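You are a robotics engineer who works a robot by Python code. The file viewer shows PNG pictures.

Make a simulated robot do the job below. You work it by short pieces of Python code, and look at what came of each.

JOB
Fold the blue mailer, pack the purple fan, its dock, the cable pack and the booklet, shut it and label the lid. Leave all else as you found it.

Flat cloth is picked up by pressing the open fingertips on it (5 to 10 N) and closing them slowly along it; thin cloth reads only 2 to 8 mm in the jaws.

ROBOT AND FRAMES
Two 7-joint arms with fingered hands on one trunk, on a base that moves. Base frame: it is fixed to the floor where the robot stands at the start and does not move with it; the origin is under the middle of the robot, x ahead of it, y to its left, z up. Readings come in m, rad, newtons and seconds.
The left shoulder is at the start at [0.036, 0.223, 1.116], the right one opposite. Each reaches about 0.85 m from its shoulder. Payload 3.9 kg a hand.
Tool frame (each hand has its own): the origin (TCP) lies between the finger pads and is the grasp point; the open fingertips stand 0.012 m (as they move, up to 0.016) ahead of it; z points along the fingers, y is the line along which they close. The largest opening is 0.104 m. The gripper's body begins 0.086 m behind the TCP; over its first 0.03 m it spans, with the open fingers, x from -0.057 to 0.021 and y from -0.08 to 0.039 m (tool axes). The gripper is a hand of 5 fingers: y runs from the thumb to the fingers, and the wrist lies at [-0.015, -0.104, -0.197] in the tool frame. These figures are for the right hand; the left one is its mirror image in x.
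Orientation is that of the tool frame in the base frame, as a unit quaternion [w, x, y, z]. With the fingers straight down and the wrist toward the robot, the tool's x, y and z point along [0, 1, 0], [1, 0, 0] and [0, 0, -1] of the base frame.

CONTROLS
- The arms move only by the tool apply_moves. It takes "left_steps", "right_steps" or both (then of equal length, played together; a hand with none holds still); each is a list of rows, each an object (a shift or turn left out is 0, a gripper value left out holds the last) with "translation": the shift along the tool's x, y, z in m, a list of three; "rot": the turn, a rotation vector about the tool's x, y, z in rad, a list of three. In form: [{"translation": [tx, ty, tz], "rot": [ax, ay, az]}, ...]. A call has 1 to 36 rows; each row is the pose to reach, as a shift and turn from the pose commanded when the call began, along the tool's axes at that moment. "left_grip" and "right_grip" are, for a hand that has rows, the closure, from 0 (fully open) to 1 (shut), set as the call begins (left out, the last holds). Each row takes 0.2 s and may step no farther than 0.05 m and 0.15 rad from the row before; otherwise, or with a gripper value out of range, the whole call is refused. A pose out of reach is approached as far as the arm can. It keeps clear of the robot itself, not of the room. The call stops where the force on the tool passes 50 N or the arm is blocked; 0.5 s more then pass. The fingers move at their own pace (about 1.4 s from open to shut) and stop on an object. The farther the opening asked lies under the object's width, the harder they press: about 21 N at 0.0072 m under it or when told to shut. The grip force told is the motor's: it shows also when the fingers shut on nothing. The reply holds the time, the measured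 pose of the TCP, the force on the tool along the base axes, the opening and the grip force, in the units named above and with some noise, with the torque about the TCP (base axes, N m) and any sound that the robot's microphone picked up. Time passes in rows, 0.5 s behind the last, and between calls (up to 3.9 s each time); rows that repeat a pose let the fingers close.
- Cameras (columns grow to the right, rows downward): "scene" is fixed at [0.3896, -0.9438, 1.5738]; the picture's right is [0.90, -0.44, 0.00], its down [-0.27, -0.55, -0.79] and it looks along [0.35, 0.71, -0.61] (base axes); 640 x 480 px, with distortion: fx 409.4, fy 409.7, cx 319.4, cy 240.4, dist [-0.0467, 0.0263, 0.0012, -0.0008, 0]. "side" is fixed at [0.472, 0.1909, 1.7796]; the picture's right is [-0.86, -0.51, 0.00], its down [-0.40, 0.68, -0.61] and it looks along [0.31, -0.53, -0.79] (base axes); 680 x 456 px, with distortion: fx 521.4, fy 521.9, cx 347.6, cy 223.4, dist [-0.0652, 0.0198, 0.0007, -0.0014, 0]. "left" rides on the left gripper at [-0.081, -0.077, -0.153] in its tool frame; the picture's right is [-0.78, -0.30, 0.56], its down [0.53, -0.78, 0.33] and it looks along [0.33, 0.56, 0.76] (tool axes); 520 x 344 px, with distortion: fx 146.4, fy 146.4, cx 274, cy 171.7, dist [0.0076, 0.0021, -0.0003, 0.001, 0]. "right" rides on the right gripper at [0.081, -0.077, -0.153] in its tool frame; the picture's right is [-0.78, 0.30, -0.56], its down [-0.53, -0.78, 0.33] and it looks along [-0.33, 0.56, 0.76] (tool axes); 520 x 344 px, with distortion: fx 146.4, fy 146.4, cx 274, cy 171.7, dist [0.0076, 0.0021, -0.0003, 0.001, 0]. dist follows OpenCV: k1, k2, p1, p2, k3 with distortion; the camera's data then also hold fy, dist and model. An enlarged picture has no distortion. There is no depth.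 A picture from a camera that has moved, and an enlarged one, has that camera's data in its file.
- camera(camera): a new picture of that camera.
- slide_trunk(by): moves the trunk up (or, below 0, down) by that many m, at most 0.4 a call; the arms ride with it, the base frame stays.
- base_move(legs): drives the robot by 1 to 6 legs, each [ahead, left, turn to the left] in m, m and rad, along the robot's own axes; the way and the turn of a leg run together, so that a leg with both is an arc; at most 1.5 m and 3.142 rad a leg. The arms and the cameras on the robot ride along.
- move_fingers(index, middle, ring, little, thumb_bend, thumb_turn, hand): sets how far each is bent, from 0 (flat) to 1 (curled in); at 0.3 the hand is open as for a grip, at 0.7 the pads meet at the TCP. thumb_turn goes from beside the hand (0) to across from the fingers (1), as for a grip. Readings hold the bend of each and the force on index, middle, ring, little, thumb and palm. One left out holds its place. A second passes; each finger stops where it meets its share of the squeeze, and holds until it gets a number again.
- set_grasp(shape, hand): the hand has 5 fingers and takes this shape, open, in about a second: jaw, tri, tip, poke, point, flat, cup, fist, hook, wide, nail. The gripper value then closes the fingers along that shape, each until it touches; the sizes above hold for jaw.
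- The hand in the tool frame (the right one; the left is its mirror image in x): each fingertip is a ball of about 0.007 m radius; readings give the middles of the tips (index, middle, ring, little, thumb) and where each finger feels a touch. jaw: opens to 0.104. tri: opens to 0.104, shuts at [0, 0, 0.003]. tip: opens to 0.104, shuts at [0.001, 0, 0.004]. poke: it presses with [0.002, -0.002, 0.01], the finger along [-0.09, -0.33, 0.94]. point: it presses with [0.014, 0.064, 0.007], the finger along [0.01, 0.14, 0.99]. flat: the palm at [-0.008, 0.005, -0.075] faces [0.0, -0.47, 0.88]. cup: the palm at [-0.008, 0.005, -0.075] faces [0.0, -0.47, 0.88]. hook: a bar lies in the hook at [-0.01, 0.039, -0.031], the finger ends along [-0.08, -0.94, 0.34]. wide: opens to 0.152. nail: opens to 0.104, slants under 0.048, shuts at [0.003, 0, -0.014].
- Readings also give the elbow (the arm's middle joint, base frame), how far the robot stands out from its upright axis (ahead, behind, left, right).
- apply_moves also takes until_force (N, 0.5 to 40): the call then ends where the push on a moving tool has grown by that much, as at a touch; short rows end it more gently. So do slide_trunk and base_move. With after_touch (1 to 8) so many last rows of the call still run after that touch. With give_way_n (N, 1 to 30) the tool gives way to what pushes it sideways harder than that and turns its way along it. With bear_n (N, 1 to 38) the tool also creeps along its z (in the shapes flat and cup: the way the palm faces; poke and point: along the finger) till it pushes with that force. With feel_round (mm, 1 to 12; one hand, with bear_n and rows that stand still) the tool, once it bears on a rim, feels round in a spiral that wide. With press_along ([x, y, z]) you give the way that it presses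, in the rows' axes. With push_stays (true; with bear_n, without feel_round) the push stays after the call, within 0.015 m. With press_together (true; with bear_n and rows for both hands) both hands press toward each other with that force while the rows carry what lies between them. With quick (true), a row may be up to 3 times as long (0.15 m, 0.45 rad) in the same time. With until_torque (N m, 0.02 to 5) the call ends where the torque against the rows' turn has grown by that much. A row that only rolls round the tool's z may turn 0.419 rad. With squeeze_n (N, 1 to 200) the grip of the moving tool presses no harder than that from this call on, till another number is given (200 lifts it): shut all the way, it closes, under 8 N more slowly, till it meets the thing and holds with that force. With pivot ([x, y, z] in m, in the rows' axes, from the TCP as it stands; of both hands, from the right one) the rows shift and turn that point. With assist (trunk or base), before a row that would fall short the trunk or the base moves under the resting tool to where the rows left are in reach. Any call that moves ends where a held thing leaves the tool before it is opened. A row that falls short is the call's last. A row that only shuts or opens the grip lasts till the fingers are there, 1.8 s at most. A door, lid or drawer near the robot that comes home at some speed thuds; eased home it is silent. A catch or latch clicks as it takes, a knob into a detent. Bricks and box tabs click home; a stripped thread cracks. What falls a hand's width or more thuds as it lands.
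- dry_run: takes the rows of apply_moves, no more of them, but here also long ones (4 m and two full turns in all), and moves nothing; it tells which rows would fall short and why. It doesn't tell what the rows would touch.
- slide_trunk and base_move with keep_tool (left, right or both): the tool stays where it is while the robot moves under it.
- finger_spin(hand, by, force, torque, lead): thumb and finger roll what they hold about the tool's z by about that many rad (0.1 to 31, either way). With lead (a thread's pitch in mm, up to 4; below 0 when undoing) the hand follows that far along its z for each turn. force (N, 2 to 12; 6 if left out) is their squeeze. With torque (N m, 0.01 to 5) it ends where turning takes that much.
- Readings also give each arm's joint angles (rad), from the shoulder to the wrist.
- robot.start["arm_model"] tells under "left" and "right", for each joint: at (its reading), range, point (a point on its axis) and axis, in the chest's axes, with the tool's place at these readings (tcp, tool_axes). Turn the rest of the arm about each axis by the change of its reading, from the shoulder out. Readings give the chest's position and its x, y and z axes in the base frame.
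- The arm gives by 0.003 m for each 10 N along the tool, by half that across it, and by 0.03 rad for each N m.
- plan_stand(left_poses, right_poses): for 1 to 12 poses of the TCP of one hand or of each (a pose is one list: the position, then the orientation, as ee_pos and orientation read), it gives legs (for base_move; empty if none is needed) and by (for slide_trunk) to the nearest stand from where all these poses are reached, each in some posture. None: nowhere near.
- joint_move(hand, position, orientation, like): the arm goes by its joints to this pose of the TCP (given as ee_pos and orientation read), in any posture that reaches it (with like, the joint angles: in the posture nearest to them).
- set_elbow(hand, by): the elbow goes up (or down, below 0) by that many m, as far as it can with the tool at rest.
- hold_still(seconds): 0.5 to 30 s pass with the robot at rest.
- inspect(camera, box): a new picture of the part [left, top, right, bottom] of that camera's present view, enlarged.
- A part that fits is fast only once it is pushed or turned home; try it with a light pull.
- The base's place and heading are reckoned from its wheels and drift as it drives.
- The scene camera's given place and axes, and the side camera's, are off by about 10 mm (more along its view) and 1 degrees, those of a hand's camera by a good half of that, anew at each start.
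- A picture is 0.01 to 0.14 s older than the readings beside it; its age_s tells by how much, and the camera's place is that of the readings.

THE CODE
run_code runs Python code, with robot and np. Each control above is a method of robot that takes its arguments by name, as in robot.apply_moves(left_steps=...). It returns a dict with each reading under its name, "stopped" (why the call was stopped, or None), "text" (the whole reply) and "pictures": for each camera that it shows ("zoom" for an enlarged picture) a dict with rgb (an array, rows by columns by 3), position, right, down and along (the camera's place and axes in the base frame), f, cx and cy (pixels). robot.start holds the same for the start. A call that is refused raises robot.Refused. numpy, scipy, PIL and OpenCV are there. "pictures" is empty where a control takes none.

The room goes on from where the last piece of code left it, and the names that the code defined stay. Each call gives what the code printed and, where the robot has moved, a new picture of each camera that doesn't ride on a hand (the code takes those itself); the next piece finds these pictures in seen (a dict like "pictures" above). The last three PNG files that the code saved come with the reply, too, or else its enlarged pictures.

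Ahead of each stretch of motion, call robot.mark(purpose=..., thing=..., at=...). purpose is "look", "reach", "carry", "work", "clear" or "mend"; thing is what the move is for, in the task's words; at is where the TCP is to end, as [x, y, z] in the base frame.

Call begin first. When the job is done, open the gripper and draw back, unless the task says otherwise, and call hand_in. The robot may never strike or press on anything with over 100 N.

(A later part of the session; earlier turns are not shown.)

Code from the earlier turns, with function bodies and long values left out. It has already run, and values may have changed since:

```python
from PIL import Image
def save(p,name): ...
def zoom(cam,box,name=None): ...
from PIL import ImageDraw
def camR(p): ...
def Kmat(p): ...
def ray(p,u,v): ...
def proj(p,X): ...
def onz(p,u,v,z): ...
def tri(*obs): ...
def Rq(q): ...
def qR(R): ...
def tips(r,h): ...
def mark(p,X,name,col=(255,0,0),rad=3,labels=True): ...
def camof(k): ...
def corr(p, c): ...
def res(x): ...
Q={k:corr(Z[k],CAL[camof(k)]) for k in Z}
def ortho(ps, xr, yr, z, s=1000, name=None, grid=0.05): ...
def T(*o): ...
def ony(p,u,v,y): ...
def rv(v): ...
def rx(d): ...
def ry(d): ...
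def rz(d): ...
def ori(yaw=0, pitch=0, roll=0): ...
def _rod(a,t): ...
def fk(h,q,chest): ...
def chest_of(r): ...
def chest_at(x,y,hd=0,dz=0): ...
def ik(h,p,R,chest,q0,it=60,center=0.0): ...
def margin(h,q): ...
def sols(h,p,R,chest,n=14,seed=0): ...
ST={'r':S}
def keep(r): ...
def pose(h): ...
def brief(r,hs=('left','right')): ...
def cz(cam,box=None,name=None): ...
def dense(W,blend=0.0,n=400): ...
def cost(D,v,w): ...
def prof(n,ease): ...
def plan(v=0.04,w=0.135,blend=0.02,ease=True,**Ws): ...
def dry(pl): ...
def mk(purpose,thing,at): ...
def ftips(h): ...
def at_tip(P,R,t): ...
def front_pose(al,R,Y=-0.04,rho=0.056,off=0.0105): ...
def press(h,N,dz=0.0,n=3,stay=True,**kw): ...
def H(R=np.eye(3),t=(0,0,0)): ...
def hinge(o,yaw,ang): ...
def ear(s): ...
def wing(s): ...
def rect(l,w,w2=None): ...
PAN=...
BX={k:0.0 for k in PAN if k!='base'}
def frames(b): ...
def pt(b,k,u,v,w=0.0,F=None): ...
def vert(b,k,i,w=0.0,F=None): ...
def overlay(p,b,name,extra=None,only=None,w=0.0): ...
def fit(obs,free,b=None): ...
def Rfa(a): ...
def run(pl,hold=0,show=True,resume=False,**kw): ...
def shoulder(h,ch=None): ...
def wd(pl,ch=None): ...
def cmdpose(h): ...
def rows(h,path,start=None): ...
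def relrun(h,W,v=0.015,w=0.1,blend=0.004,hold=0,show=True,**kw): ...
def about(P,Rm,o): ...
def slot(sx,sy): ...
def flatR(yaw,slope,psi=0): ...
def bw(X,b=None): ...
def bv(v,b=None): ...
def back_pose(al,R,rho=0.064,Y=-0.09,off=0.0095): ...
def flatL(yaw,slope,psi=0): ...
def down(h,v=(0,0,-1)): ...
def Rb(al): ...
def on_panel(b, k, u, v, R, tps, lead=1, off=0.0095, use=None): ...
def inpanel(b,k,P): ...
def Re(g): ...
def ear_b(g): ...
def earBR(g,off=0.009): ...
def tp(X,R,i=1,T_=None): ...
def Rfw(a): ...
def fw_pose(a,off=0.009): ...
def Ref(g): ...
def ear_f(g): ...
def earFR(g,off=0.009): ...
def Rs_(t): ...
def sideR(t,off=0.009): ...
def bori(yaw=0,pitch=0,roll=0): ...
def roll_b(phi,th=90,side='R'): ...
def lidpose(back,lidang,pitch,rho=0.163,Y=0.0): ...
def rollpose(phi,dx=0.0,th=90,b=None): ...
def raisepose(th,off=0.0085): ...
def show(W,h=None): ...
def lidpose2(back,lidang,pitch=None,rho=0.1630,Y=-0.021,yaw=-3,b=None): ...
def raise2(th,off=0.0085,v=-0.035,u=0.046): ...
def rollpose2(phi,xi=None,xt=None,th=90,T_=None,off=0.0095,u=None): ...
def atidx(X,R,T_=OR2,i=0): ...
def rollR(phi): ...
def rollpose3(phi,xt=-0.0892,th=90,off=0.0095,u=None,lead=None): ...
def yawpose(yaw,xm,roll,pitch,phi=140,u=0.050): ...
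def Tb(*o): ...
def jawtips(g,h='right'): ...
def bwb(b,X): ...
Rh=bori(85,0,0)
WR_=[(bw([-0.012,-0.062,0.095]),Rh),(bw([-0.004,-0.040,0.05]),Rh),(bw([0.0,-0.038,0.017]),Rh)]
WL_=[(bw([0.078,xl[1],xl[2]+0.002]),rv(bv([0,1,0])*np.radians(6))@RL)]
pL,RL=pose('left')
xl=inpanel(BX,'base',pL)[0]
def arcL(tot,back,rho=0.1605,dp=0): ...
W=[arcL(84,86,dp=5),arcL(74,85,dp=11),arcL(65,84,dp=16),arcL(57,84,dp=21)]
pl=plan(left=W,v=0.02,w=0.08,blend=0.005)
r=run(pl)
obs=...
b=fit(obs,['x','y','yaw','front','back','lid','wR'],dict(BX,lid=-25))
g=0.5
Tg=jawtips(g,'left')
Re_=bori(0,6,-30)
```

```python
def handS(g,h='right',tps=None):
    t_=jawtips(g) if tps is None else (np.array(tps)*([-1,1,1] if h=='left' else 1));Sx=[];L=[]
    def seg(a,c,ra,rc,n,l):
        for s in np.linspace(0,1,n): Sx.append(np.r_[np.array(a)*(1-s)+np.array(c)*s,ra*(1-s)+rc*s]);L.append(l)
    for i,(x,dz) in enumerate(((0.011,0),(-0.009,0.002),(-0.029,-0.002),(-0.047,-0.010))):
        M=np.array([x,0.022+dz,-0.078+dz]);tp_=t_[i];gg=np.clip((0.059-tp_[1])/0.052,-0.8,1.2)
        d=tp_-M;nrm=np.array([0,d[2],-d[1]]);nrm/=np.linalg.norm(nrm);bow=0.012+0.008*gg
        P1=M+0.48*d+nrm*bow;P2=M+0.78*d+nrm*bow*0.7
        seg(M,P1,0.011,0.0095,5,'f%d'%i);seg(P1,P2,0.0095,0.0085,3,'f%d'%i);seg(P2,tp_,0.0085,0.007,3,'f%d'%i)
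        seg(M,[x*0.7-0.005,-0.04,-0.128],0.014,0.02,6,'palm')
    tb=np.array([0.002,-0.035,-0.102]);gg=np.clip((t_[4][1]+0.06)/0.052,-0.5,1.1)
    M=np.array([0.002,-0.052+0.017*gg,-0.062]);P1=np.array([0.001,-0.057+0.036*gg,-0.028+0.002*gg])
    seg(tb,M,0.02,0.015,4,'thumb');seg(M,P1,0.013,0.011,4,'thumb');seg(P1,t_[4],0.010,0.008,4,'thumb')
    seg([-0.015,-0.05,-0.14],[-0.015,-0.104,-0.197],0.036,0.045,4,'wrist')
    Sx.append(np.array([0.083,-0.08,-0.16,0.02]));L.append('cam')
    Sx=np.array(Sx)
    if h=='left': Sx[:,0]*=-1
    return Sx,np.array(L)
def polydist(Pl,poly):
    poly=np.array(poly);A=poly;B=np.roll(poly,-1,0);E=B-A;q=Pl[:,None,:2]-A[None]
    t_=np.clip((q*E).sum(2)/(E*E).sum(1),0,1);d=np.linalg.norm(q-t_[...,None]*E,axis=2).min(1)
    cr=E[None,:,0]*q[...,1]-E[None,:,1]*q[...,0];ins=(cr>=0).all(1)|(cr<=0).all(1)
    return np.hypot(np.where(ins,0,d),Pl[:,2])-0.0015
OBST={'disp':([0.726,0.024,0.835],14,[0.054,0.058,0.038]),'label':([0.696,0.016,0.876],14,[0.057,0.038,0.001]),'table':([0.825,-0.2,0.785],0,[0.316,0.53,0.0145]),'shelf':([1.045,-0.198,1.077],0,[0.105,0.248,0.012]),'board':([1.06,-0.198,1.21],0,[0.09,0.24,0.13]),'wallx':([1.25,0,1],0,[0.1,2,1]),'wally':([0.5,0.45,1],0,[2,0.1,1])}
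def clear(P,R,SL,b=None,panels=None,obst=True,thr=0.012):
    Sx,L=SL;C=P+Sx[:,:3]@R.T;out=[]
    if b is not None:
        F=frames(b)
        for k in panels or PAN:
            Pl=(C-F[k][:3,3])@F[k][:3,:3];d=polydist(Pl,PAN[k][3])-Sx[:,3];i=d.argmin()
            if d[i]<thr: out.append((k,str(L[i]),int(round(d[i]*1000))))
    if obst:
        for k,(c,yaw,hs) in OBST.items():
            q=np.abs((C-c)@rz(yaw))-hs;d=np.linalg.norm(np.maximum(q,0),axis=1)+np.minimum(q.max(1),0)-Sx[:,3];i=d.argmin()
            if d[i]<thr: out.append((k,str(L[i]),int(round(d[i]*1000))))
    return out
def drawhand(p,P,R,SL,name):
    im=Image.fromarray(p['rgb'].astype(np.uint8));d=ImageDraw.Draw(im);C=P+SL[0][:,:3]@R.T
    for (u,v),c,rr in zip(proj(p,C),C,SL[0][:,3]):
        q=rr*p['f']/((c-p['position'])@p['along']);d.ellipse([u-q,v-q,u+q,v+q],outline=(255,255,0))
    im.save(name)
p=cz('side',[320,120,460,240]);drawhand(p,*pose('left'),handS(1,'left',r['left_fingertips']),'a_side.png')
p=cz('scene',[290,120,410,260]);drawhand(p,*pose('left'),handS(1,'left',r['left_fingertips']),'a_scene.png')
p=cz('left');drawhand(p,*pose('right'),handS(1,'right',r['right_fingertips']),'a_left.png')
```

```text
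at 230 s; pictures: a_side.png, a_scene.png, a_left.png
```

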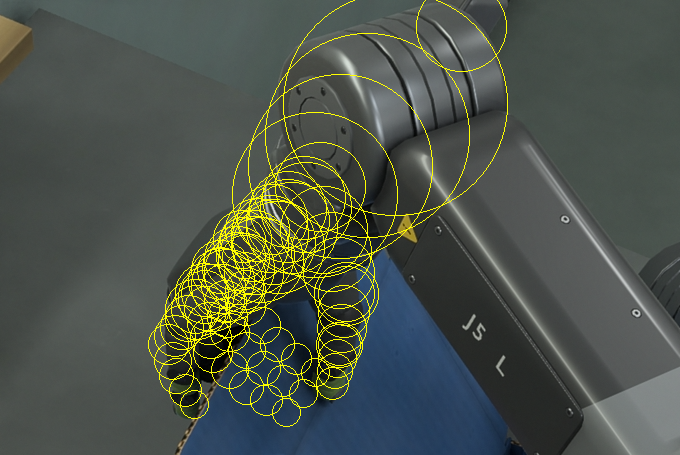

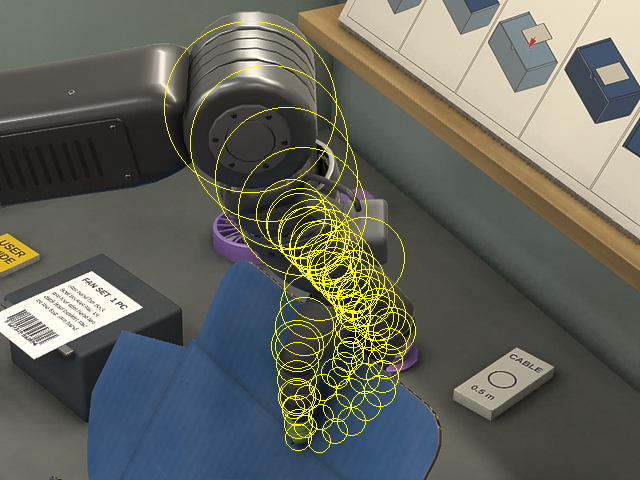

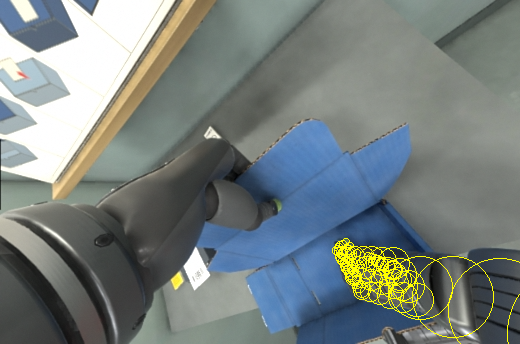

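```python
_hs=handS
def handS2(g,h='right',tps=None):
    Sx,L=_hs(g,h,tps);Sx=Sx.copy();m=L=='palm';Sx[m,1]+=0.002;Sx[m,2]-=0.003;Sx[m,3]+=0.004;return Sx,L
SLg=handS2(0.5,'left')
def earBL(gam,off=0.0085,u=0.056,R=None):
    R=Re_ if R is None else R
    return on_panel(dict(BX,eBL=gam),'eBL',u,-0.040,R,Tg,lead=0,use=[0,1],off=off)
pL,RL=pose('left')
bl=dict(BX,lid=-11)
Wx=[(pt(dict(BX,lid=-17),'lid',0.166,-0.01,-0.002),bori(-3,-12,0)),(pt(bl,'lid',0.182,0.06,-0.002),bori(-3,-6,-5)),(pt(bl,'lid',0.185,0.16,0),bori(-2,-2,-14)),(bw([0.085,0.235,0.19]),bori(0,3,-24)),(earBL(0,0.018)[0]+bv([0,0.016,0.035]),Re_),earBL(0,0.016)]
pl=plan(left=Wx,v=0.034,blend=0.012);dry(pl);wd(pl)
for P,R in pl['left']: print(inpanel(BX,'base',P+R@Tg[0])[0].round(3),clear(P,R,SLg,bl))
G=(4,20,40,60,80,100,120,137)
W1=[earBL(g_) for g_ in G]
for g_,(P,R) in zip(G,W1): print(g_,inpanel(BX,'base',P+Tg@R.T)[[0,4]].round(3).tolist(),clear(P,R,SLg,dict(bl,eBL=g_)))
dry(plan(left=Wx+W1))
```

```text
16 rows: every row is in reach
left fingertips at the last pose, as now bent (base frame): [[0.602, -0.186, 0.841], [0.599, -0.172, 0.834], [0.596, -0.156, 0.829], [0.634, -0.13, 0.834], [0.589, -0.184, 0.838]]
left wrist dist [0.59 0.55 0.52 0.5  0.49 0.48 0.47 0.46 0.44 0.43 0.43 0.43 0.44 0.45 0.46 0.47]
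[ 0.189 -0.021  0.206] [('lid', 'thumb', -6), ('tuck', 'thumb', -9)]
[ 0.176 -0.004  0.222] [('lid', 'thumb', 10), ('tuck', 'thumb', 7)]
[0.171 0.026 0.234] []
[0.168 0.056 0.243] []
[0.167 0.088 0.245] []
[0.167 0.12  0.248] []
[0.164 0.152 0.246] []
[0.152 0.175 0.23 ] []
[0.138 0.197 0.213] []
[0.124 0.219 0.194] []
[0.115 0.221 0.166] []
[0.109 0.213 0.136] []
[0.104 0.204 0.106] []
[0.1   0.195 0.076] []
[0.098 0.185 0.052] [('eBL', 'f0', 7)]
[0.097 0.179 0.039] [('eBL', 'f0', 7)]
4 [[0.085, 0.179, 0.039], [0.019, 0.182, 0.031]] [('eBL', 'f0', 0)]
20 [[0.07, 0.179, 0.041], [0.003, 0.181, 0.033]] [('eBL', 'f0', 0)]
40 [[0.051, 0.171, 0.042], [-0.015, 0.174, 0.034]] [('eBL', 'f0', 0)]
60 [[0.037, 0.158, 0.044], [-0.03, 0.161, 0.035]] [('eBL', 'f0', 0)]
80 [[0.027, 0.141, 0.044], [-0.039, 0.143, 0.036]] [('eBL', 'f0', 0)]
100 [[0.024, 0.122, 0.045], [-0.042, 0.124, 0.036]] [('eBL', 'f0', 0)]
120 [[0.028, 0.102, 0.044], [-0.038, 0.105, 0.036]] [('eBL', 'f0', 0)]
137 [[0.037, 0.088, 0.044], [-0.03, 0.09, 0.035]] [('eBL', 'f0', 0)]
17 rows: every row is in reach
left fingertips at the last pose, as now bent (base frame): [[0.553, -0.284, 0.846], [0.55, -0.27, 0.839], [0.547, -0.253, 0.834], [0.585, -0.227, 0.839], [0.539, -0.281, 0.843]]
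at 230 s; pictures: scene, side
```

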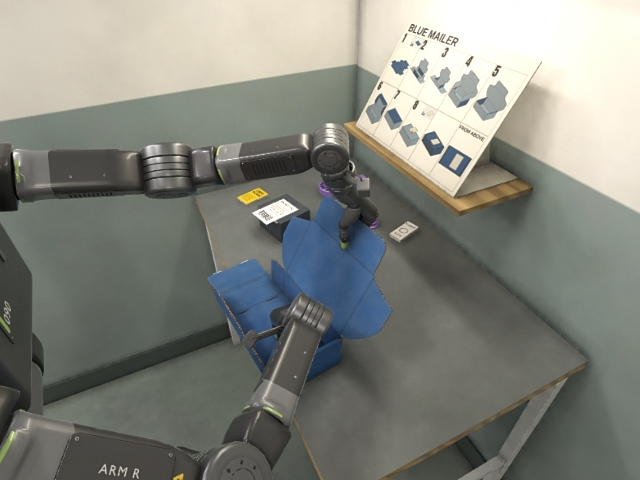

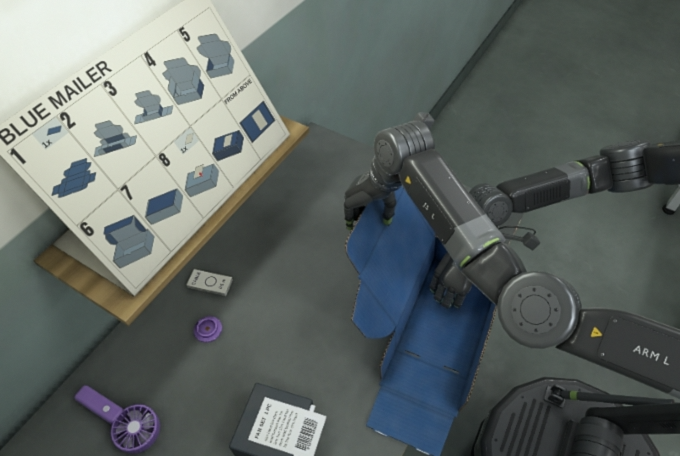

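```python
mk('reach','blue mailer',Wx[-1][0])
r=run(pl,left_grip=0.5,resume=True)
Q['s_c']=cz('scene',[170,185,410,410]);Q['d_c']=cz('side',[330,200,590,456]);Q['l_c']=cz('left',[160,100,420,300])
overlay(Q['s_c'],bl,'a_scene.png',extra=tips(r,'left'));overlay(Q['d_c'],bl,'a_side.png',extra=tips(r,'left'));overlay(Q['l_c'],bl,'a_left.png',extra=tips(r,'left'))
print(inpanel(BX,'base',tips(r,'left')).round(4),r['left_fingertips'])
```

```text
t 234.4 stopped: None
  left pos [0.5988, -0.1779, 0.8421] F [0.8, -0.5, -0.2] T [0.01, 0.01, 0.0] w 0.0524 g 0.1 ff [0.0, 0.0, 0.0, 0.0, 0.1, 0.0] q [0.29, 0.74, -0.53, 1.62, 0.78, -0.64, 0.7]
  right pos [0.5534, -0.4037, 0.8127] F [-0.2, -0.7, 15.4] T [-0.07, 0.07, 0.02] w 0.0125 g 0.4 ff [4.2, 1.1, 0.0, 0.0, 10.8, 0.0] q [0.77, 0.31, -1.06, 1.28, 1.27, -1.05, -0.85]
   right_still pressing with 16
   right_touch [[0.0093, 0.0081, 0.0101], [-0.0061, 0.0086, 0.0101], None, None, [0.0035, -0.0104, 0.0095]]
   left joints allow a turn about the tool's z of [0.175, -3.142]
  err left [0.4 2.5 2.2] mm [0.1 0.1 0.1] deg
[[0.0973 0.1826 0.0428]
 [0.0973 0.198  0.0338]
 [0.0967 0.2131 0.0297]
 [0.0982 0.233  0.0325]
 [0.03   0.1849 0.0344]] [[-0.0061, 0.0331, 0.004], [0.0117, 0.0331, 0.0042], [0.0269, 0.033, 0.0002], [0.0427, 0.0358, -0.0119], [0.0002, -0.0345, 0.0032]]
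at 234 s; pictures: scene, side, a_scene.png, a_side.png, a_left.png
```

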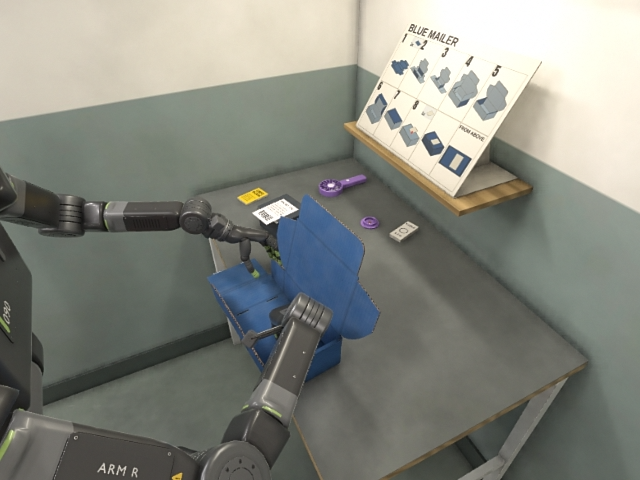

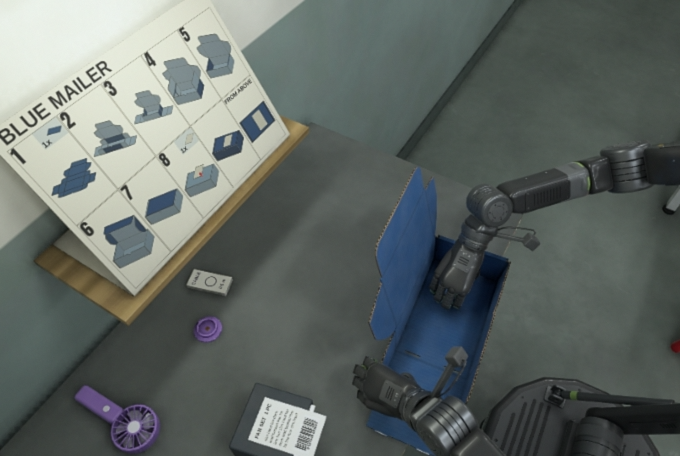

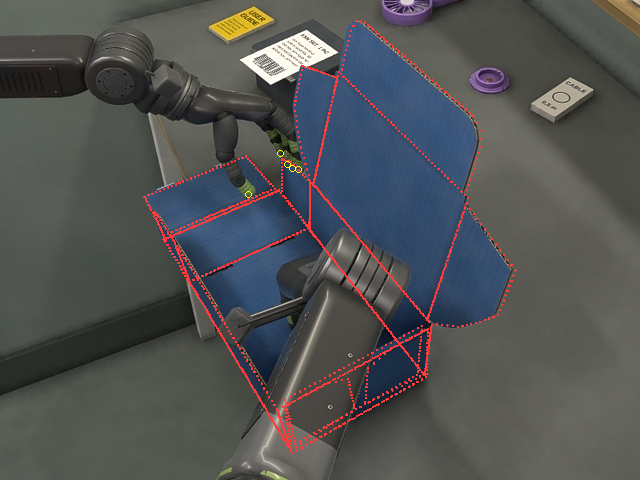

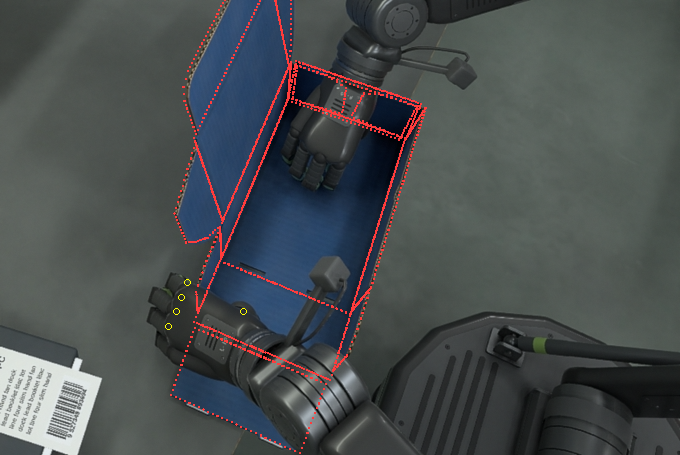

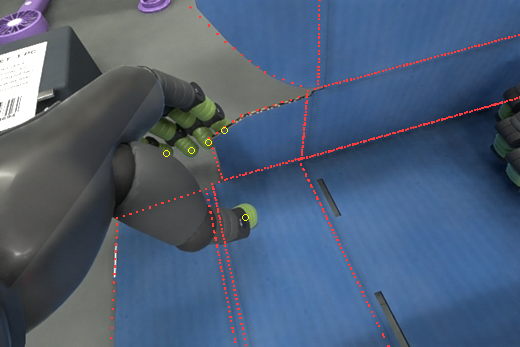

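```python
BX['lid']=-11
def jawtips(g,h='right'):
    O=np.array([[0.006,0.059,0.003],[-0.011,0.059,0.004],[-0.028,0.06,0],[-0.043,0.057,-0.019],[0,-0.06,0.002]]);C=np.array([[0.006,0.007,0.004],[-0.011,0.007,0.004],[-0.027,0.008,0],[-0.042,0.01,-0.012],[0,-0.008,0.003]])
    t_=O+(C-O)*g+np.array([0,0,0.0007])*4*g*(1-g)
    return t_*[-1,1,1] if h=='left' else t_
Tg=np.array(r['left_fingertips']);SLg=handS2(0.5,'left',Tg)
G=(4,20,40,60,80,100,120,138)
W1=[earBL(g_) for g_ in G]
pl=plan(left=W1,v=0.016,blend=0.004)
mk('work','blue mailer',W1[-1][0])
r=run(pl)
bl=dict(BX,eBL=138)
Q['d_c']=cz('side',[330,260,530,420]);Q['l_c']=cz('left',[160,100,420,300])
overlay(Q['d_c'],bl,'a_side.png',extra=tips(r,'left'));overlay(Q['l_c'],bl,'a_left.png',extra=tips(r,'left'))
print(inpanel(BX,'base',tips(r,'left')).round(4))
```

```text
t 237.0 stopped: None
  left pos [0.5494, -0.281, 0.8436] F [-0.3, 0.9, -0.1] T [0.02, 0.02, -0.04] w 0.0516 g 0.0 ff [0.9, 0.0, 0.0, 0.0, 0.0, 0.0] q [0.14, 0.53, -0.5, 1.85, 0.38, -0.82, 0.9]
  right pos [0.5533, -0.4037, 0.8127] F [1.0, 0.0, 15.7] T [-0.09, 0.04, -0.01] w 0.0125 g 0.6 ff [4.3, 1.0, 0.1, 0.0, 10.0, 0.0] q [0.77, 0.31, -1.06, 1.28, 1.27, -1.05, -0.85]
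   left_touch [[-0.0108, 0.0383, 0.0045], None, None, None, None]
   right_still pressing with 16
   right_touch [[0.0097, 0.0077, 0.0102], [-0.006, 0.0095, 0.0106], None, None, [0.0035, -0.0101, 0.0094]]
   left joints allow a turn about the tool's z of [0.524, -1.745]
  err left [-0.5 -1.4  0.9] mm [0.1 0.1 0.1] deg
[[ 0.0343  0.0853  0.0437]
 [ 0.0366  0.1011  0.0353]
 [ 0.036   0.1162  0.0312]
 [ 0.0375  0.1361  0.034 ]
 [-0.0307  0.088   0.0359]]
at 237 s; pictures: scene, side, a_side.png, a_left.png
```

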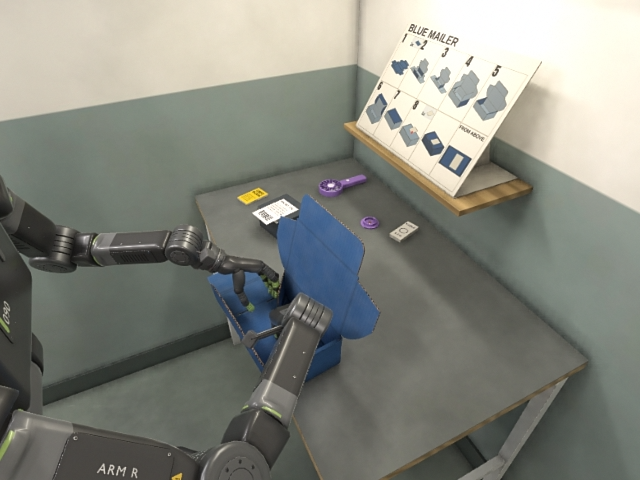

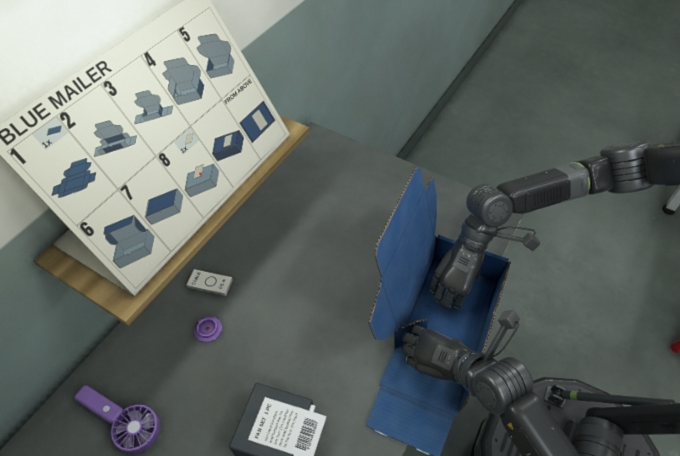

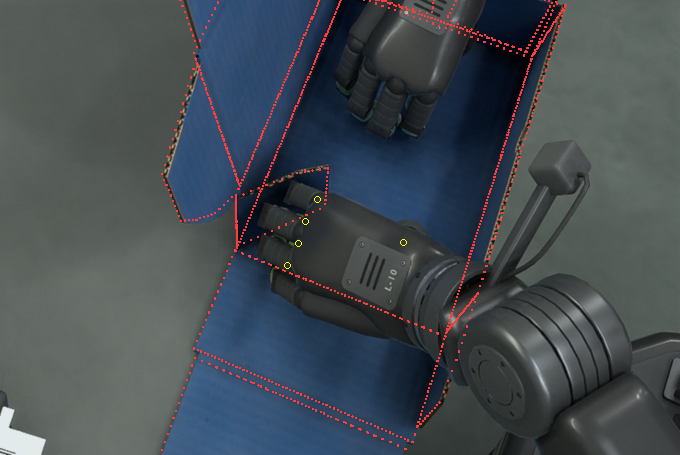

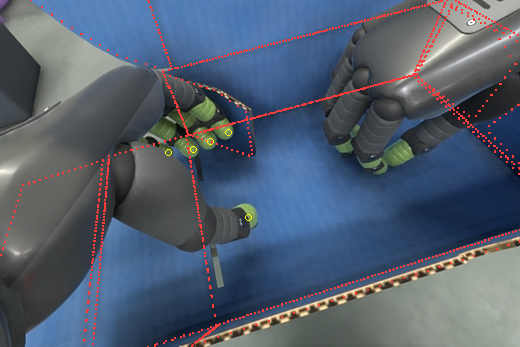

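```python
def touchpose(P,R,SL,b,k,n):
    # slide the pose along n until the hand model just touches panel k
    F=frames(b)[k]
    def dmin(s):
        C=P+s*n+SL[0][:,:3]@R.T;Pl=(C-F[:3,3])@F[:3,:3];ins=polydist(np.c_[Pl[:,:2],np.zeros(len(Pl))],PAN[k][3])+0.0015
        d=np.hypot(ins,Pl[:,2])-0.0015-SL[0][:,3];return d.min()
    s=0.04
    while dmin(s)>0.0002 and s>-0.05: s-=0.0005
    return (P+s*n,R)
W1=[]
for g_,pit in ((148,10),(158,14)):
    R_=bori(0,pit,-30);P,_=earBL(g_,R=R_);bb=dict(BX,eBL=g_);n=-frames(bb)['eBL'][:3,2]
    P,_=touchpose(P,R_,SLg,bb,'eBL',n);W1.append((P,R_))
    print(g_,inpanel(BX,'base',P+Tg@R_.T)[[0,3,4]].round(3).tolist(),clear(P,R_,SLg,bb))
dry(plan(left=W1))
```

```text
148 [[0.044, 0.08, 0.043], [0.044, 0.13, 0.033], [-0.023, 0.08, 0.03]] [('eBL', 'f0', 0)]
158 [[0.052, 0.074, 0.042], [0.051, 0.125, 0.032], [-0.014, 0.072, 0.026]] [('eBL', 'f0', 0)]
2 rows: every row is in reach
left fingertips at the last pose, as now bent (base frame): [[0.6, -0.293, 0.842], [0.599, -0.278, 0.834], [0.596, -0.263, 0.829], [0.594, -0.243, 0.832], [0.536, -0.302, 0.826]]
at 237 s; pictures: scene, side
```

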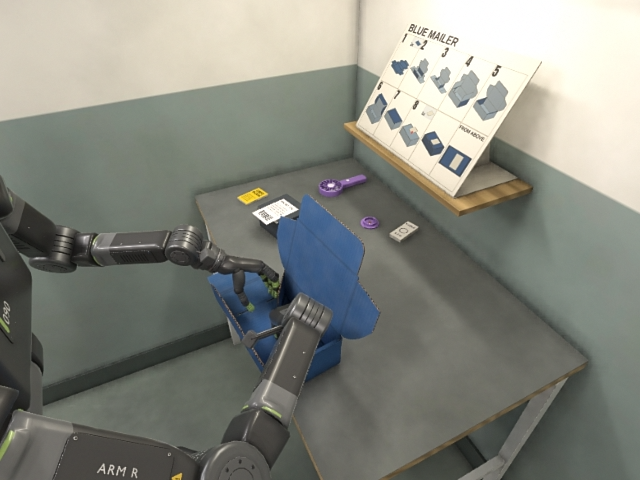

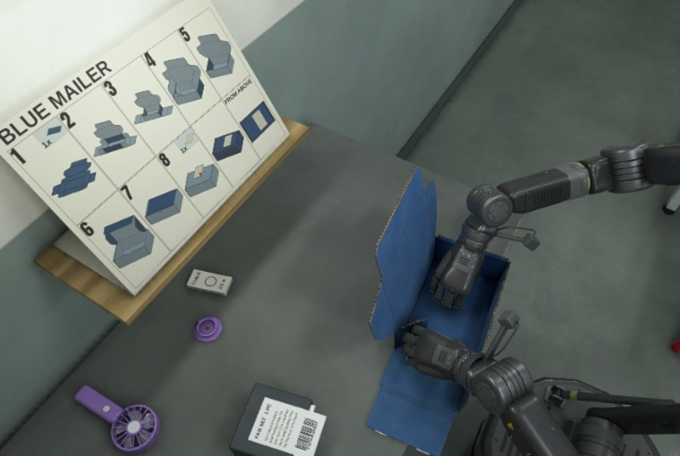

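```python
pl=plan(left=W1,v=0.007,w=0.06,blend=0.002)
mk('work','blue mailer',W1[-1][0])
r=run(pl,until_force=3.0)
Q['d_c']=cz('side',[330,260,530,420]);Q['l_c']=cz('left',[160,100,420,300])
bl=dict(BX,eBL=158)
overlay(Q['d_c'],bl,'a_side.png',extra=tips(r,'left'));overlay(Q['l_c'],bl,'a_left.png',extra=tips(r,'left'))
print(inpanel(BX,'base',tips(r,'left')).round(4))
```

```text
t 238.7 stopped: None
  left pos [0.5684, -0.2923, 0.8359] F [-1.3, 0.6, -0.3] T [-0.02, -0.01, 0.06] w 0.0516 g 0.0 ff [0.0, 1.5, 0.0, 0.0, 0.0, 0.1] q [0.07, 0.41, -0.46, 1.81, 0.14, -0.7, 0.95]
  right pos [0.5533, -0.4037, 0.8127] F [0.8, -1.0, 15.8] T [-0.07, 0.06, -0.02] w 0.0125 g 0.2 ff [4.4, 1.0, 0.1, 0.1, 9.8, 0.0] q [0.77, 0.31, -1.06, 1.28, 1.27, -1.05, -0.85]
   left_touch [None, [0.0098, 0.0527, -0.0043], None, None, None]
   right_still pressing with 16
   right_touch [[0.0086, 0.0078, 0.0098], [-0.0058, 0.0091, 0.0101], None, None, [0.0042, -0.0099, 0.0099]]
   left joints allow a turn about the tool's z of [5.585, -1.047]
  err left [ 1.8  0.6 -1.6] mm [-0.4 -0.3  0.2] deg
[[ 0.054   0.0748  0.0405]
 [ 0.053   0.0894  0.0321]
 [ 0.0529  0.1051  0.0273]
 [ 0.0526  0.125   0.03  ]
 [-0.0118  0.0721  0.024 ]]
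at 239 s; pictures: scene, side, a_side.png, a_left.png
```

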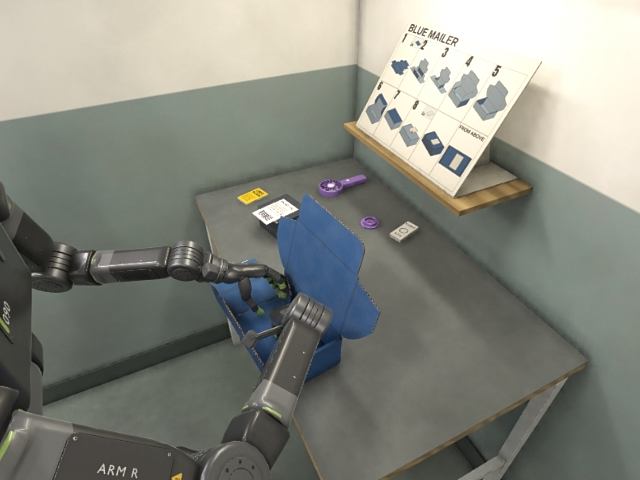

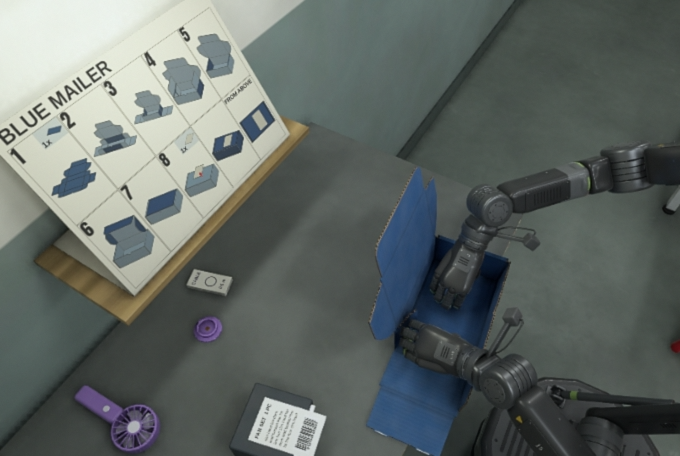

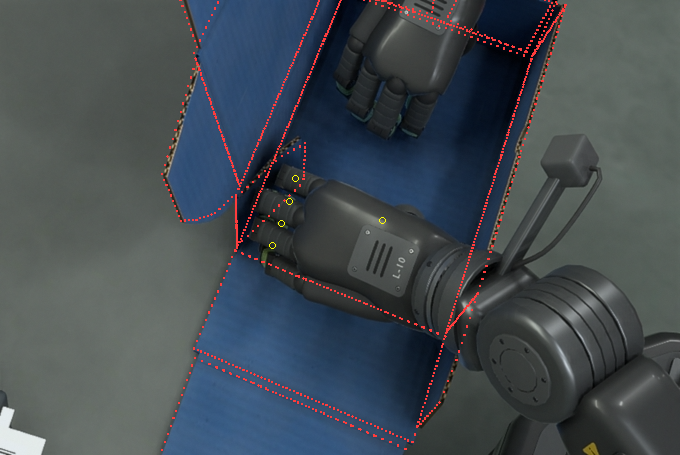

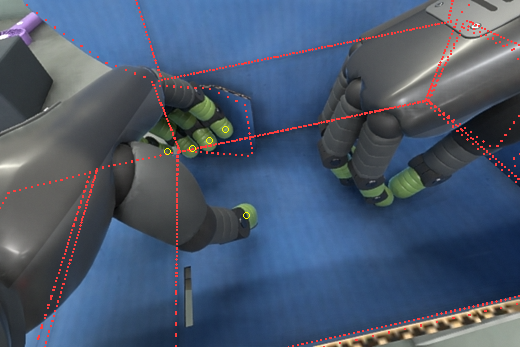

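```python
BX['eBL']=93
g2=0.85;T2=jawtips(g2,'left');SL2=handS2(g2,'left')
def earFL(gam,u=0.046,pit=0,off=None,roll=-30):
    R_=bori(0,pit,roll);bb=dict(BX,eFL=gam)
    P,_=on_panel(bb,'eFL',u,0.040,R_,T2,lead=4,use=[4],off=0.0095)
    n=-frames(bb)['eFL'][:3,2]
    if off is not None: return (P+n*off,R_)
    return touchpose(P,R_,(SL2[0][SL2[1]=='thumb'],SL2[1][SL2[1]=='thumb']),bb,'eFL',n)
G=[(4,0.052,4),(25,0.050,4),(50,0.046,2),(75,0.042,0),(100,0.040,-3),(120,0.044,-7),(140,0.050,-12),(158,0.054,-17)]
W2=[earFL(a,u,p_) for a,u,p_ in G]
for (a,u,p_),(P,R_) in zip(G,W2): print(a,inpanel(BX,'base',P+T2@R_.T)[[0,3,4]].round(3).tolist(),clear(P,R_,SL2,dict(BX,eFL=a)))
```

```text
4 [[-0.057, 0.171, 0.043], [-0.056, 0.221, 0.034], [-0.087, 0.176, 0.039]] [('eFL', 'thumb', 0)]
25 [[-0.038, 0.168, 0.045], [-0.037, 0.218, 0.036], [-0.069, 0.172, 0.041]] [('eFL', 'thumb', 0)]
50 [[-0.022, 0.155, 0.046], [-0.02, 0.205, 0.036], [-0.052, 0.16, 0.043]] [('eFL', 'f1', -5)]
75 [[-0.013, 0.137, 0.046], [-0.011, 0.187, 0.036], [-0.043, 0.143, 0.044]] [('eFL', 'f0', -5)]
100 [[-0.01, 0.119, 0.045], [-0.007, 0.169, 0.035], [-0.041, 0.125, 0.044]] [('eFL', 'f0', 0), ('eBL', 'f0', -2)]
120 [[-0.008, 0.102, 0.043], [-0.004, 0.152, 0.033], [-0.039, 0.109, 0.044]] [('eFL', 'thumb', 0), ('eBL', 'f1', -6)]
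140 [[-0.012, 0.082, 0.04], [-0.007, 0.132, 0.03], [-0.042, 0.091, 0.044]] [('eFL', 'thumb', 0), ('eBL', 'f2', -8)]
158 [[-0.024, 0.066, 0.037], [-0.016, 0.116, 0.026], [-0.052, 0.076, 0.043]] [('eFL', 'thumb', 0), ('eBL', 'f2', -10)]
at 239 s; pictures: none, as the robot has not moved
```

```python
def earFL(gam,u=0.046,pit=0,yaw=0,off=None,roll=-30):
    R_=bori(yaw,pit,roll);bb=dict(BX,eFL=gam)
    P,_=on_panel(bb,'eFL',u,0.040,R_,T2,lead=4,use=[4],off=0.0095)
    n=-frames(bb)['eFL'][:3,2]
    if off is not None: return (P+n*off,R_)
    return touchpose(P,R_,SL2,bb,'eFL',n)
G=[(4,0.052,4,0,-28),(25,0.050,4,0,-28),(50,0.046,2,0,-28),(75,0.040,0,4,-28),(100,0.036,-3,12,-26),(120,0.038,-7,22,-24),(140,0.046,-12,30,-22),(158,0.054,-16,30,-20)]
W2=[earFL(a,u,p_,y_,roll=ro) for a,u,p_,y_,ro in G]
pR,RR=pose('right');SR=handS2(1,'right',ST['r']['right_fingertips']);CR=pR+SR[0][:,:3]@RR.T
def hh(P,R,SL,C2=None,S2=None):
    C2=CR if C2 is None else C2;S2=S2 or SR
    C=P+SL[0][:,:3]@R.T;d=np.linalg.norm(C[:,None]-C2[None],axis=2)-SL[0][:,3][:,None]-S2[0][:,3][None];i,j=np.unravel_index(d.argmin(),d.shape);return (str(SL[1][i]),str(S2[1][j]),int(d.min()*1000))
for (a,*_),(P,R_) in zip(G,W2): print(a,inpanel(BX,'base',P+T2@R_.T)[[0,3,4]].round(3).tolist(),clear(P,R_,SL2,dict(BX,eFL=a)),hh(P,R_,SL2))
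pL,RL=pose('left')
st=earFL(0,0.052,4,0,off=0.008,roll=-28)
def thumbat(X,R_): return (bw(X)-R_@T2[4],R_)
Wx=[(pL+bv([-0.016,0.012,0.003]),bori(0,8,-30)),(pL+bv([-0.028,0.075,0.006]),bori(0,6,-30)),thumbat([-0.045,0.212,0.04],st[1]),thumbat([-0.098,0.216,0.04],st[1]),thumbat([-0.101,0.178,0.04],st[1])]
pl=plan(left=Wx,v=0.028,blend=0.008)
for P,R_ in pl['left']: print(inpanel(BX,'base',P+T2@R_.T)[[0,4]].round(3).tolist(),clear(P,R_,SL2,BX))
dry(plan(left=Wx+W2))
```

```text
4 [[-0.096, 0.174, 0.039], [-0.095, 0.224, 0.032], [-0.127, 0.178, 0.035]] [('eFL', 'f0', -7)] ('f0', 'f0', 172)
25 [[-0.074, 0.184, 0.041], [-0.073, 0.235, 0.034], [-0.105, 0.189, 0.038]] [('eFL', 'f0', -1)] ('f0', 'f0', 174)
50 [[-0.038, 0.174, 0.044], [-0.036, 0.225, 0.036], [-0.069, 0.179, 0.041]] [('eFL', 'f0', 0)] ('f0', 'f0', 155)
75 [[-0.017, 0.149, 0.045], [-0.018, 0.2, 0.037], [-0.048, 0.153, 0.043]] [('eFL', 'f0', 0)] ('f0', 'f0', 128)
100 [[-0.013, 0.126, 0.044], [-0.021, 0.176, 0.038], [-0.044, 0.126, 0.043]] [('eFL', 'thumb', 0), ('eBL', 'f0', 9)] ('f0', 'f0', 104)
120 [[-0.013, 0.117, 0.042], [-0.028, 0.165, 0.037], [-0.044, 0.112, 0.043]] [('eFL', 'thumb', 0), ('eBL', 'f0', 3)] ('thumb', 'f0', 95)
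140 [[-0.013, 0.103, 0.039], [-0.033, 0.15, 0.036], [-0.042, 0.096, 0.044]] [('eFL', 'thumb', 0), ('eBL', 'f0', -4)] ('thumb', 'f0', 79)
158 [[-0.02, 0.085, 0.036], [-0.039, 0.132, 0.034], [-0.049, 0.078, 0.043]] [('eFL', 'thumb', 0), ('eBL', 'f0', 2)] ('f0', 'f0', 64)
[[0.028, 0.079, 0.038], [-0.003, 0.081, 0.03]] [('eBL', 'f1', -9)]
[[0.017, 0.098, 0.039], [-0.013, 0.102, 0.033]] [('eBL', 'f1', -9)]
[[0.012, 0.125, 0.04], [-0.018, 0.128, 0.035]] [('eBL', 'f0', -3)]
[[0.006, 0.151, 0.041], [-0.024, 0.155, 0.036]] []
[[-0.003, 0.176, 0.042], [-0.034, 0.181, 0.038]] []
[[-0.013, 0.201, 0.044], [-0.044, 0.206, 0.04]] []
[[-0.038, 0.209, 0.044], [-0.069, 0.214, 0.04]] []
[[-0.065, 0.208, 0.044], [-0.095, 0.212, 0.04]] []
[[-0.069, 0.185, 0.044], [-0.1, 0.19, 0.04]] [('eFL', 'f0', 4)]
[[-0.07, 0.173, 0.044], [-0.101, 0.178, 0.04]] [('eFL', 'f1', 2)]
13 rows: every row is in reach
left fingertips at the last pose, as now bent (base frame): [[0.542, -0.282, 0.834], [0.531, -0.269, 0.828], [0.523, -0.255, 0.826], [0.517, -0.236, 0.831], [0.483, -0.31, 0.85]]
at 239 s; pictures: scene, side
```

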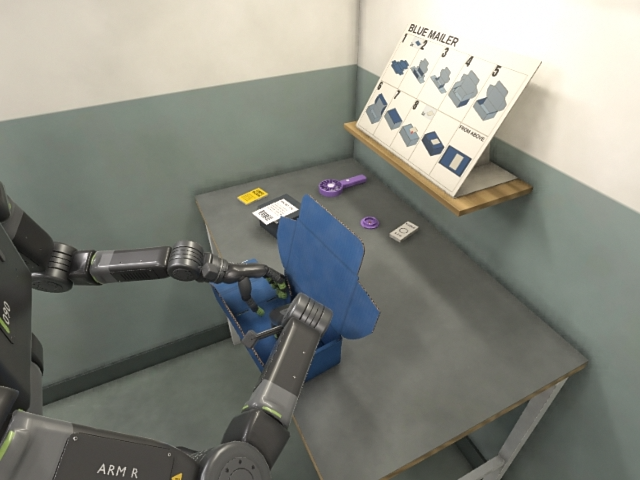

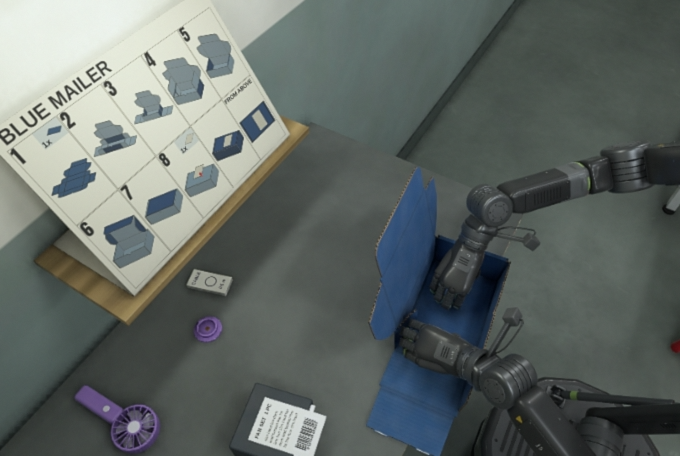

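```python
g2=0.93;T2=jawtips(g2,'left');SL2=handS2(g2,'left')
def touchpose(P,R,SL,b,k,n,s0=0.07):
    F=frames(b)[k]
    def dmin(s):
        C=P+s*n+SL[0][:,:3]@R.T;Pl=(C-F[:3,3])@F[:3,:3];return (polydist(Pl,PAN[k][3])-SL[0][:,3]).min()
    s=s0
    while dmin(s)>0.0002 and s>-0.05: s-=0.0005
    return (P+s*n,R)
def earFL(gam,u,pit,yaw,roll,lead,off=0):
    R_=bori(yaw,pit,roll);bb=dict(BX,eFL=gam)
    P,_=on_panel(bb,'eFL',u,0.040,R_,T2,lead=lead,use=[lead],off=0.0095)
    n=-frames(bb)['eFL'][:3,2];P,_=touchpose(P,R_,SL2,bb,'eFL',n);return (P+off*n,R_)
G=[(4,0.046,10,0,-28,0),(25,0.048,8,0,-28,0),(50,0.050,5,0,-28,0),(75,0.052,2,2,-28,0),(100,0.036,-3,10,-26,4),(120,0.038,-7,20,-24,4),(140,0.046,-12,28,-22,4),(159,0.054,-16,30,-20,4)]
W2=[earFL(*a) for a in G]
for a,(P,R_) in zip(G,W2): print(a[0],inpanel(BX,'base',P+T2@R_.T)[[0,3,4]].round(3).tolist(),clear(P,R_,SL2,dict(BX,eFL=a[0])),hh(P,R_,SL2))
st=earFL(0,0.046,10,0,-28,0,off=0.007)
def idxat(X,R_): return (bw(X)-R_@T2[0],R_)
Wx=[(pL+bv([-0.016,0.012,0.003]),bori(0,10,-30)),(pL+bv([-0.028,0.075,0.006]),bori(0,10,-30)),idxat([-0.03,0.212,0.042],st[1]),idxat([-0.108,0.218,0.042],st[1]),st]
pl=plan(left=Wx,v=0.028,blend=0.008)
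for P,R_ in pl['left']: print(inpanel(BX,'base',P+T2@R_.T)[[0,4]].round(3).tolist(),clear(P,R_,SL2,BX))
dry(plan(left=Wx+W2));wd(plan(left=Wx+W2))
```

```text
4 [[-0.105, 0.171, 0.037], [-0.106, 0.221, 0.03], [-0.128, 0.175, 0.032]] [('eFL', 'f0', 0)] ('f0', 'f0', 174)
25 [[-0.08, 0.175, 0.04], [-0.08, 0.226, 0.032], [-0.102, 0.18, 0.035]] [('eFL', 'f0', 0)] ('f0', 'f0', 167)
50 [[-0.053, 0.166, 0.043], [-0.051, 0.216, 0.035], [-0.075, 0.171, 0.039]] [('eFL', 'f0', 0)] ('f0', 'f0', 150)
75 [[-0.034, 0.145, 0.044], [-0.033, 0.195, 0.036], [-0.056, 0.149, 0.042]] [('eFL', 'f0', 0)] ('f0', 'f0', 125)
100 [[-0.022, 0.124, 0.044], [-0.027, 0.174, 0.038], [-0.044, 0.126, 0.043]] [('eFL', 'thumb', 0), ('eBL', 'f0', 11)] ('f0', 'f0', 103)
120 [[-0.021, 0.114, 0.043], [-0.033, 0.163, 0.038], [-0.044, 0.113, 0.043]] [('eFL', 'thumb', 0), ('eBL', 'f0', 6)] ('f0', 'f0', 93)
140 [[-0.019, 0.1, 0.041], [-0.037, 0.147, 0.037], [-0.042, 0.096, 0.044]] [('eFL', 'thumb', 0), ('eBL', 'f0', 0)] ('f0', 'f0', 79)
159 [[-0.026, 0.081, 0.038], [-0.045, 0.128, 0.036], [-0.049, 0.078, 0.043]] [('eFL', 'thumb', 0), ('eBL', 'f0', 7)] ('f0', 'f0', 62)
[[0.023, 0.079, 0.037], [0.001, 0.082, 0.031]] [('eBL', 'f1', -10)]
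[[0.013, 0.098, 0.039], [-0.009, 0.102, 0.033]] [('eBL', 'f1', -8)]
[[0.008, 0.124, 0.04], [-0.014, 0.128, 0.035]] [('eBL', 'f0', -4)]
[[0.002, 0.15, 0.041], [-0.02, 0.153, 0.036]] []
[[-0.01, 0.173, 0.042], [-0.032, 0.177, 0.036]] []
[[-0.022, 0.196, 0.042], [-0.044, 0.2, 0.036]] []
[[-0.041, 0.213, 0.042], [-0.063, 0.216, 0.037]] []
[[-0.067, 0.215, 0.042], [-0.089, 0.219, 0.037]] []
[[-0.093, 0.217, 0.042], [-0.115, 0.221, 0.037]] []
[[-0.111, 0.202, 0.04], [-0.133, 0.206, 0.035]] [('eFL', 'f0', 11)]
[[-0.115, 0.181, 0.038], [-0.137, 0.185, 0.032]] [('eFL', 'f0', 7)]
[[-0.117, 0.169, 0.036], [-0.139, 0.173, 0.031]] [('eFL', 'f0', 7)]
14 rows: every row is in reach
left fingertips at the last pose, as now bent (base frame): [[0.539, -0.284, 0.835], [0.528, -0.272, 0.829], [0.52, -0.257, 0.827], [0.514, -0.238, 0.832], [0.48, -0.312, 0.851]]
left wrist dist [0.41 0.4  0.4  0.39 0.37 0.35 0.33 0.34 0.36 0.37 0.37 0.38 0.38 0.39]
at 239 s; pictures: scene, side
```

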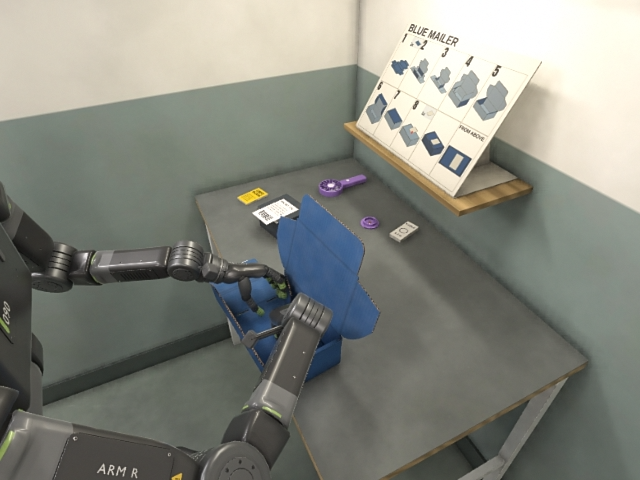

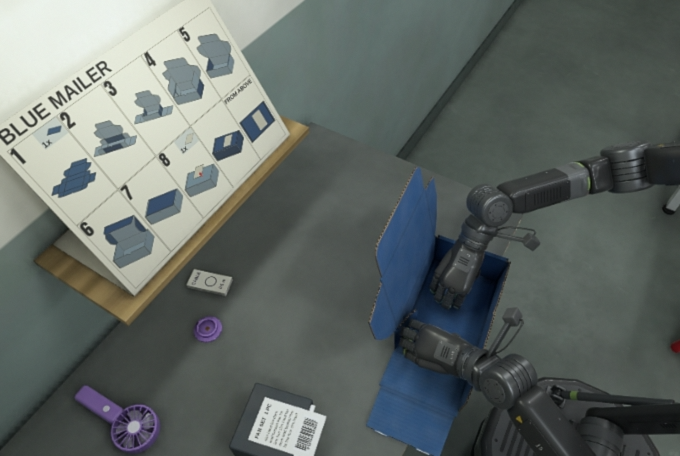

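```python
mk('reach','blue mailer',st[0])
r=run(pl,left_grip=g2,resume=True)
Q['d_c']=cz('side',[330,260,530,420]);Q['l_c']=cz('left',[160,100,420,300])
overlay(Q['d_c'],BX,'a_side.png',extra=tips(r,'left'));overlay(Q['l_c'],BX,'a_left.png',extra=tips(r,'left'))
print(inpanel(BX,'base',tips(r,'left')).round(4))
```

```text
t 241.7 stopped: None
  left pos [0.4074, -0.2139, 0.8368] F [-0.1, -0.1, 0.6] T [-0.02, -0.01, 0.01] w 0.009 g 0.0 ff [0.0, 0.0, 0.1, 0.0, 0.0, 0.1] q [-0.46, 0.72, -0.23, 2.18, 0.2, -0.59, 0.99]
  right pos [0.553, -0.4035, 0.8128] F [1.5, 0.1, 15.9] T [-0.09, 0.04, -0.05] w 0.0124 g 0.1 ff [4.3, 1.0, 0.1, 0.1, 9.6, 0.0] q [0.77, 0.31, -1.06, 1.28, 1.27, -1.05, -0.85]
   right_still pressing with 16
   right_touch [[0.0082, 0.0082, 0.0114], [-0.0062, 0.0089, 0.0109], None, None, [0.0037, -0.0103, 0.0098]]
   left joints allow a turn about the tool's z of [5.236, -1.745]
  err left [-2.2 -1.7 -0.5] mm [-0.   0.  -0.2] deg
[[-0.1186  0.1672  0.0359]
 [-0.1186  0.183   0.0282]
 [-0.12    0.1985  0.0234]
 [-0.1195  0.219   0.0277]
 [-0.1412  0.1721  0.0317]]
at 242 s; pictures: scene, side, a_side.png, a_left.png
```

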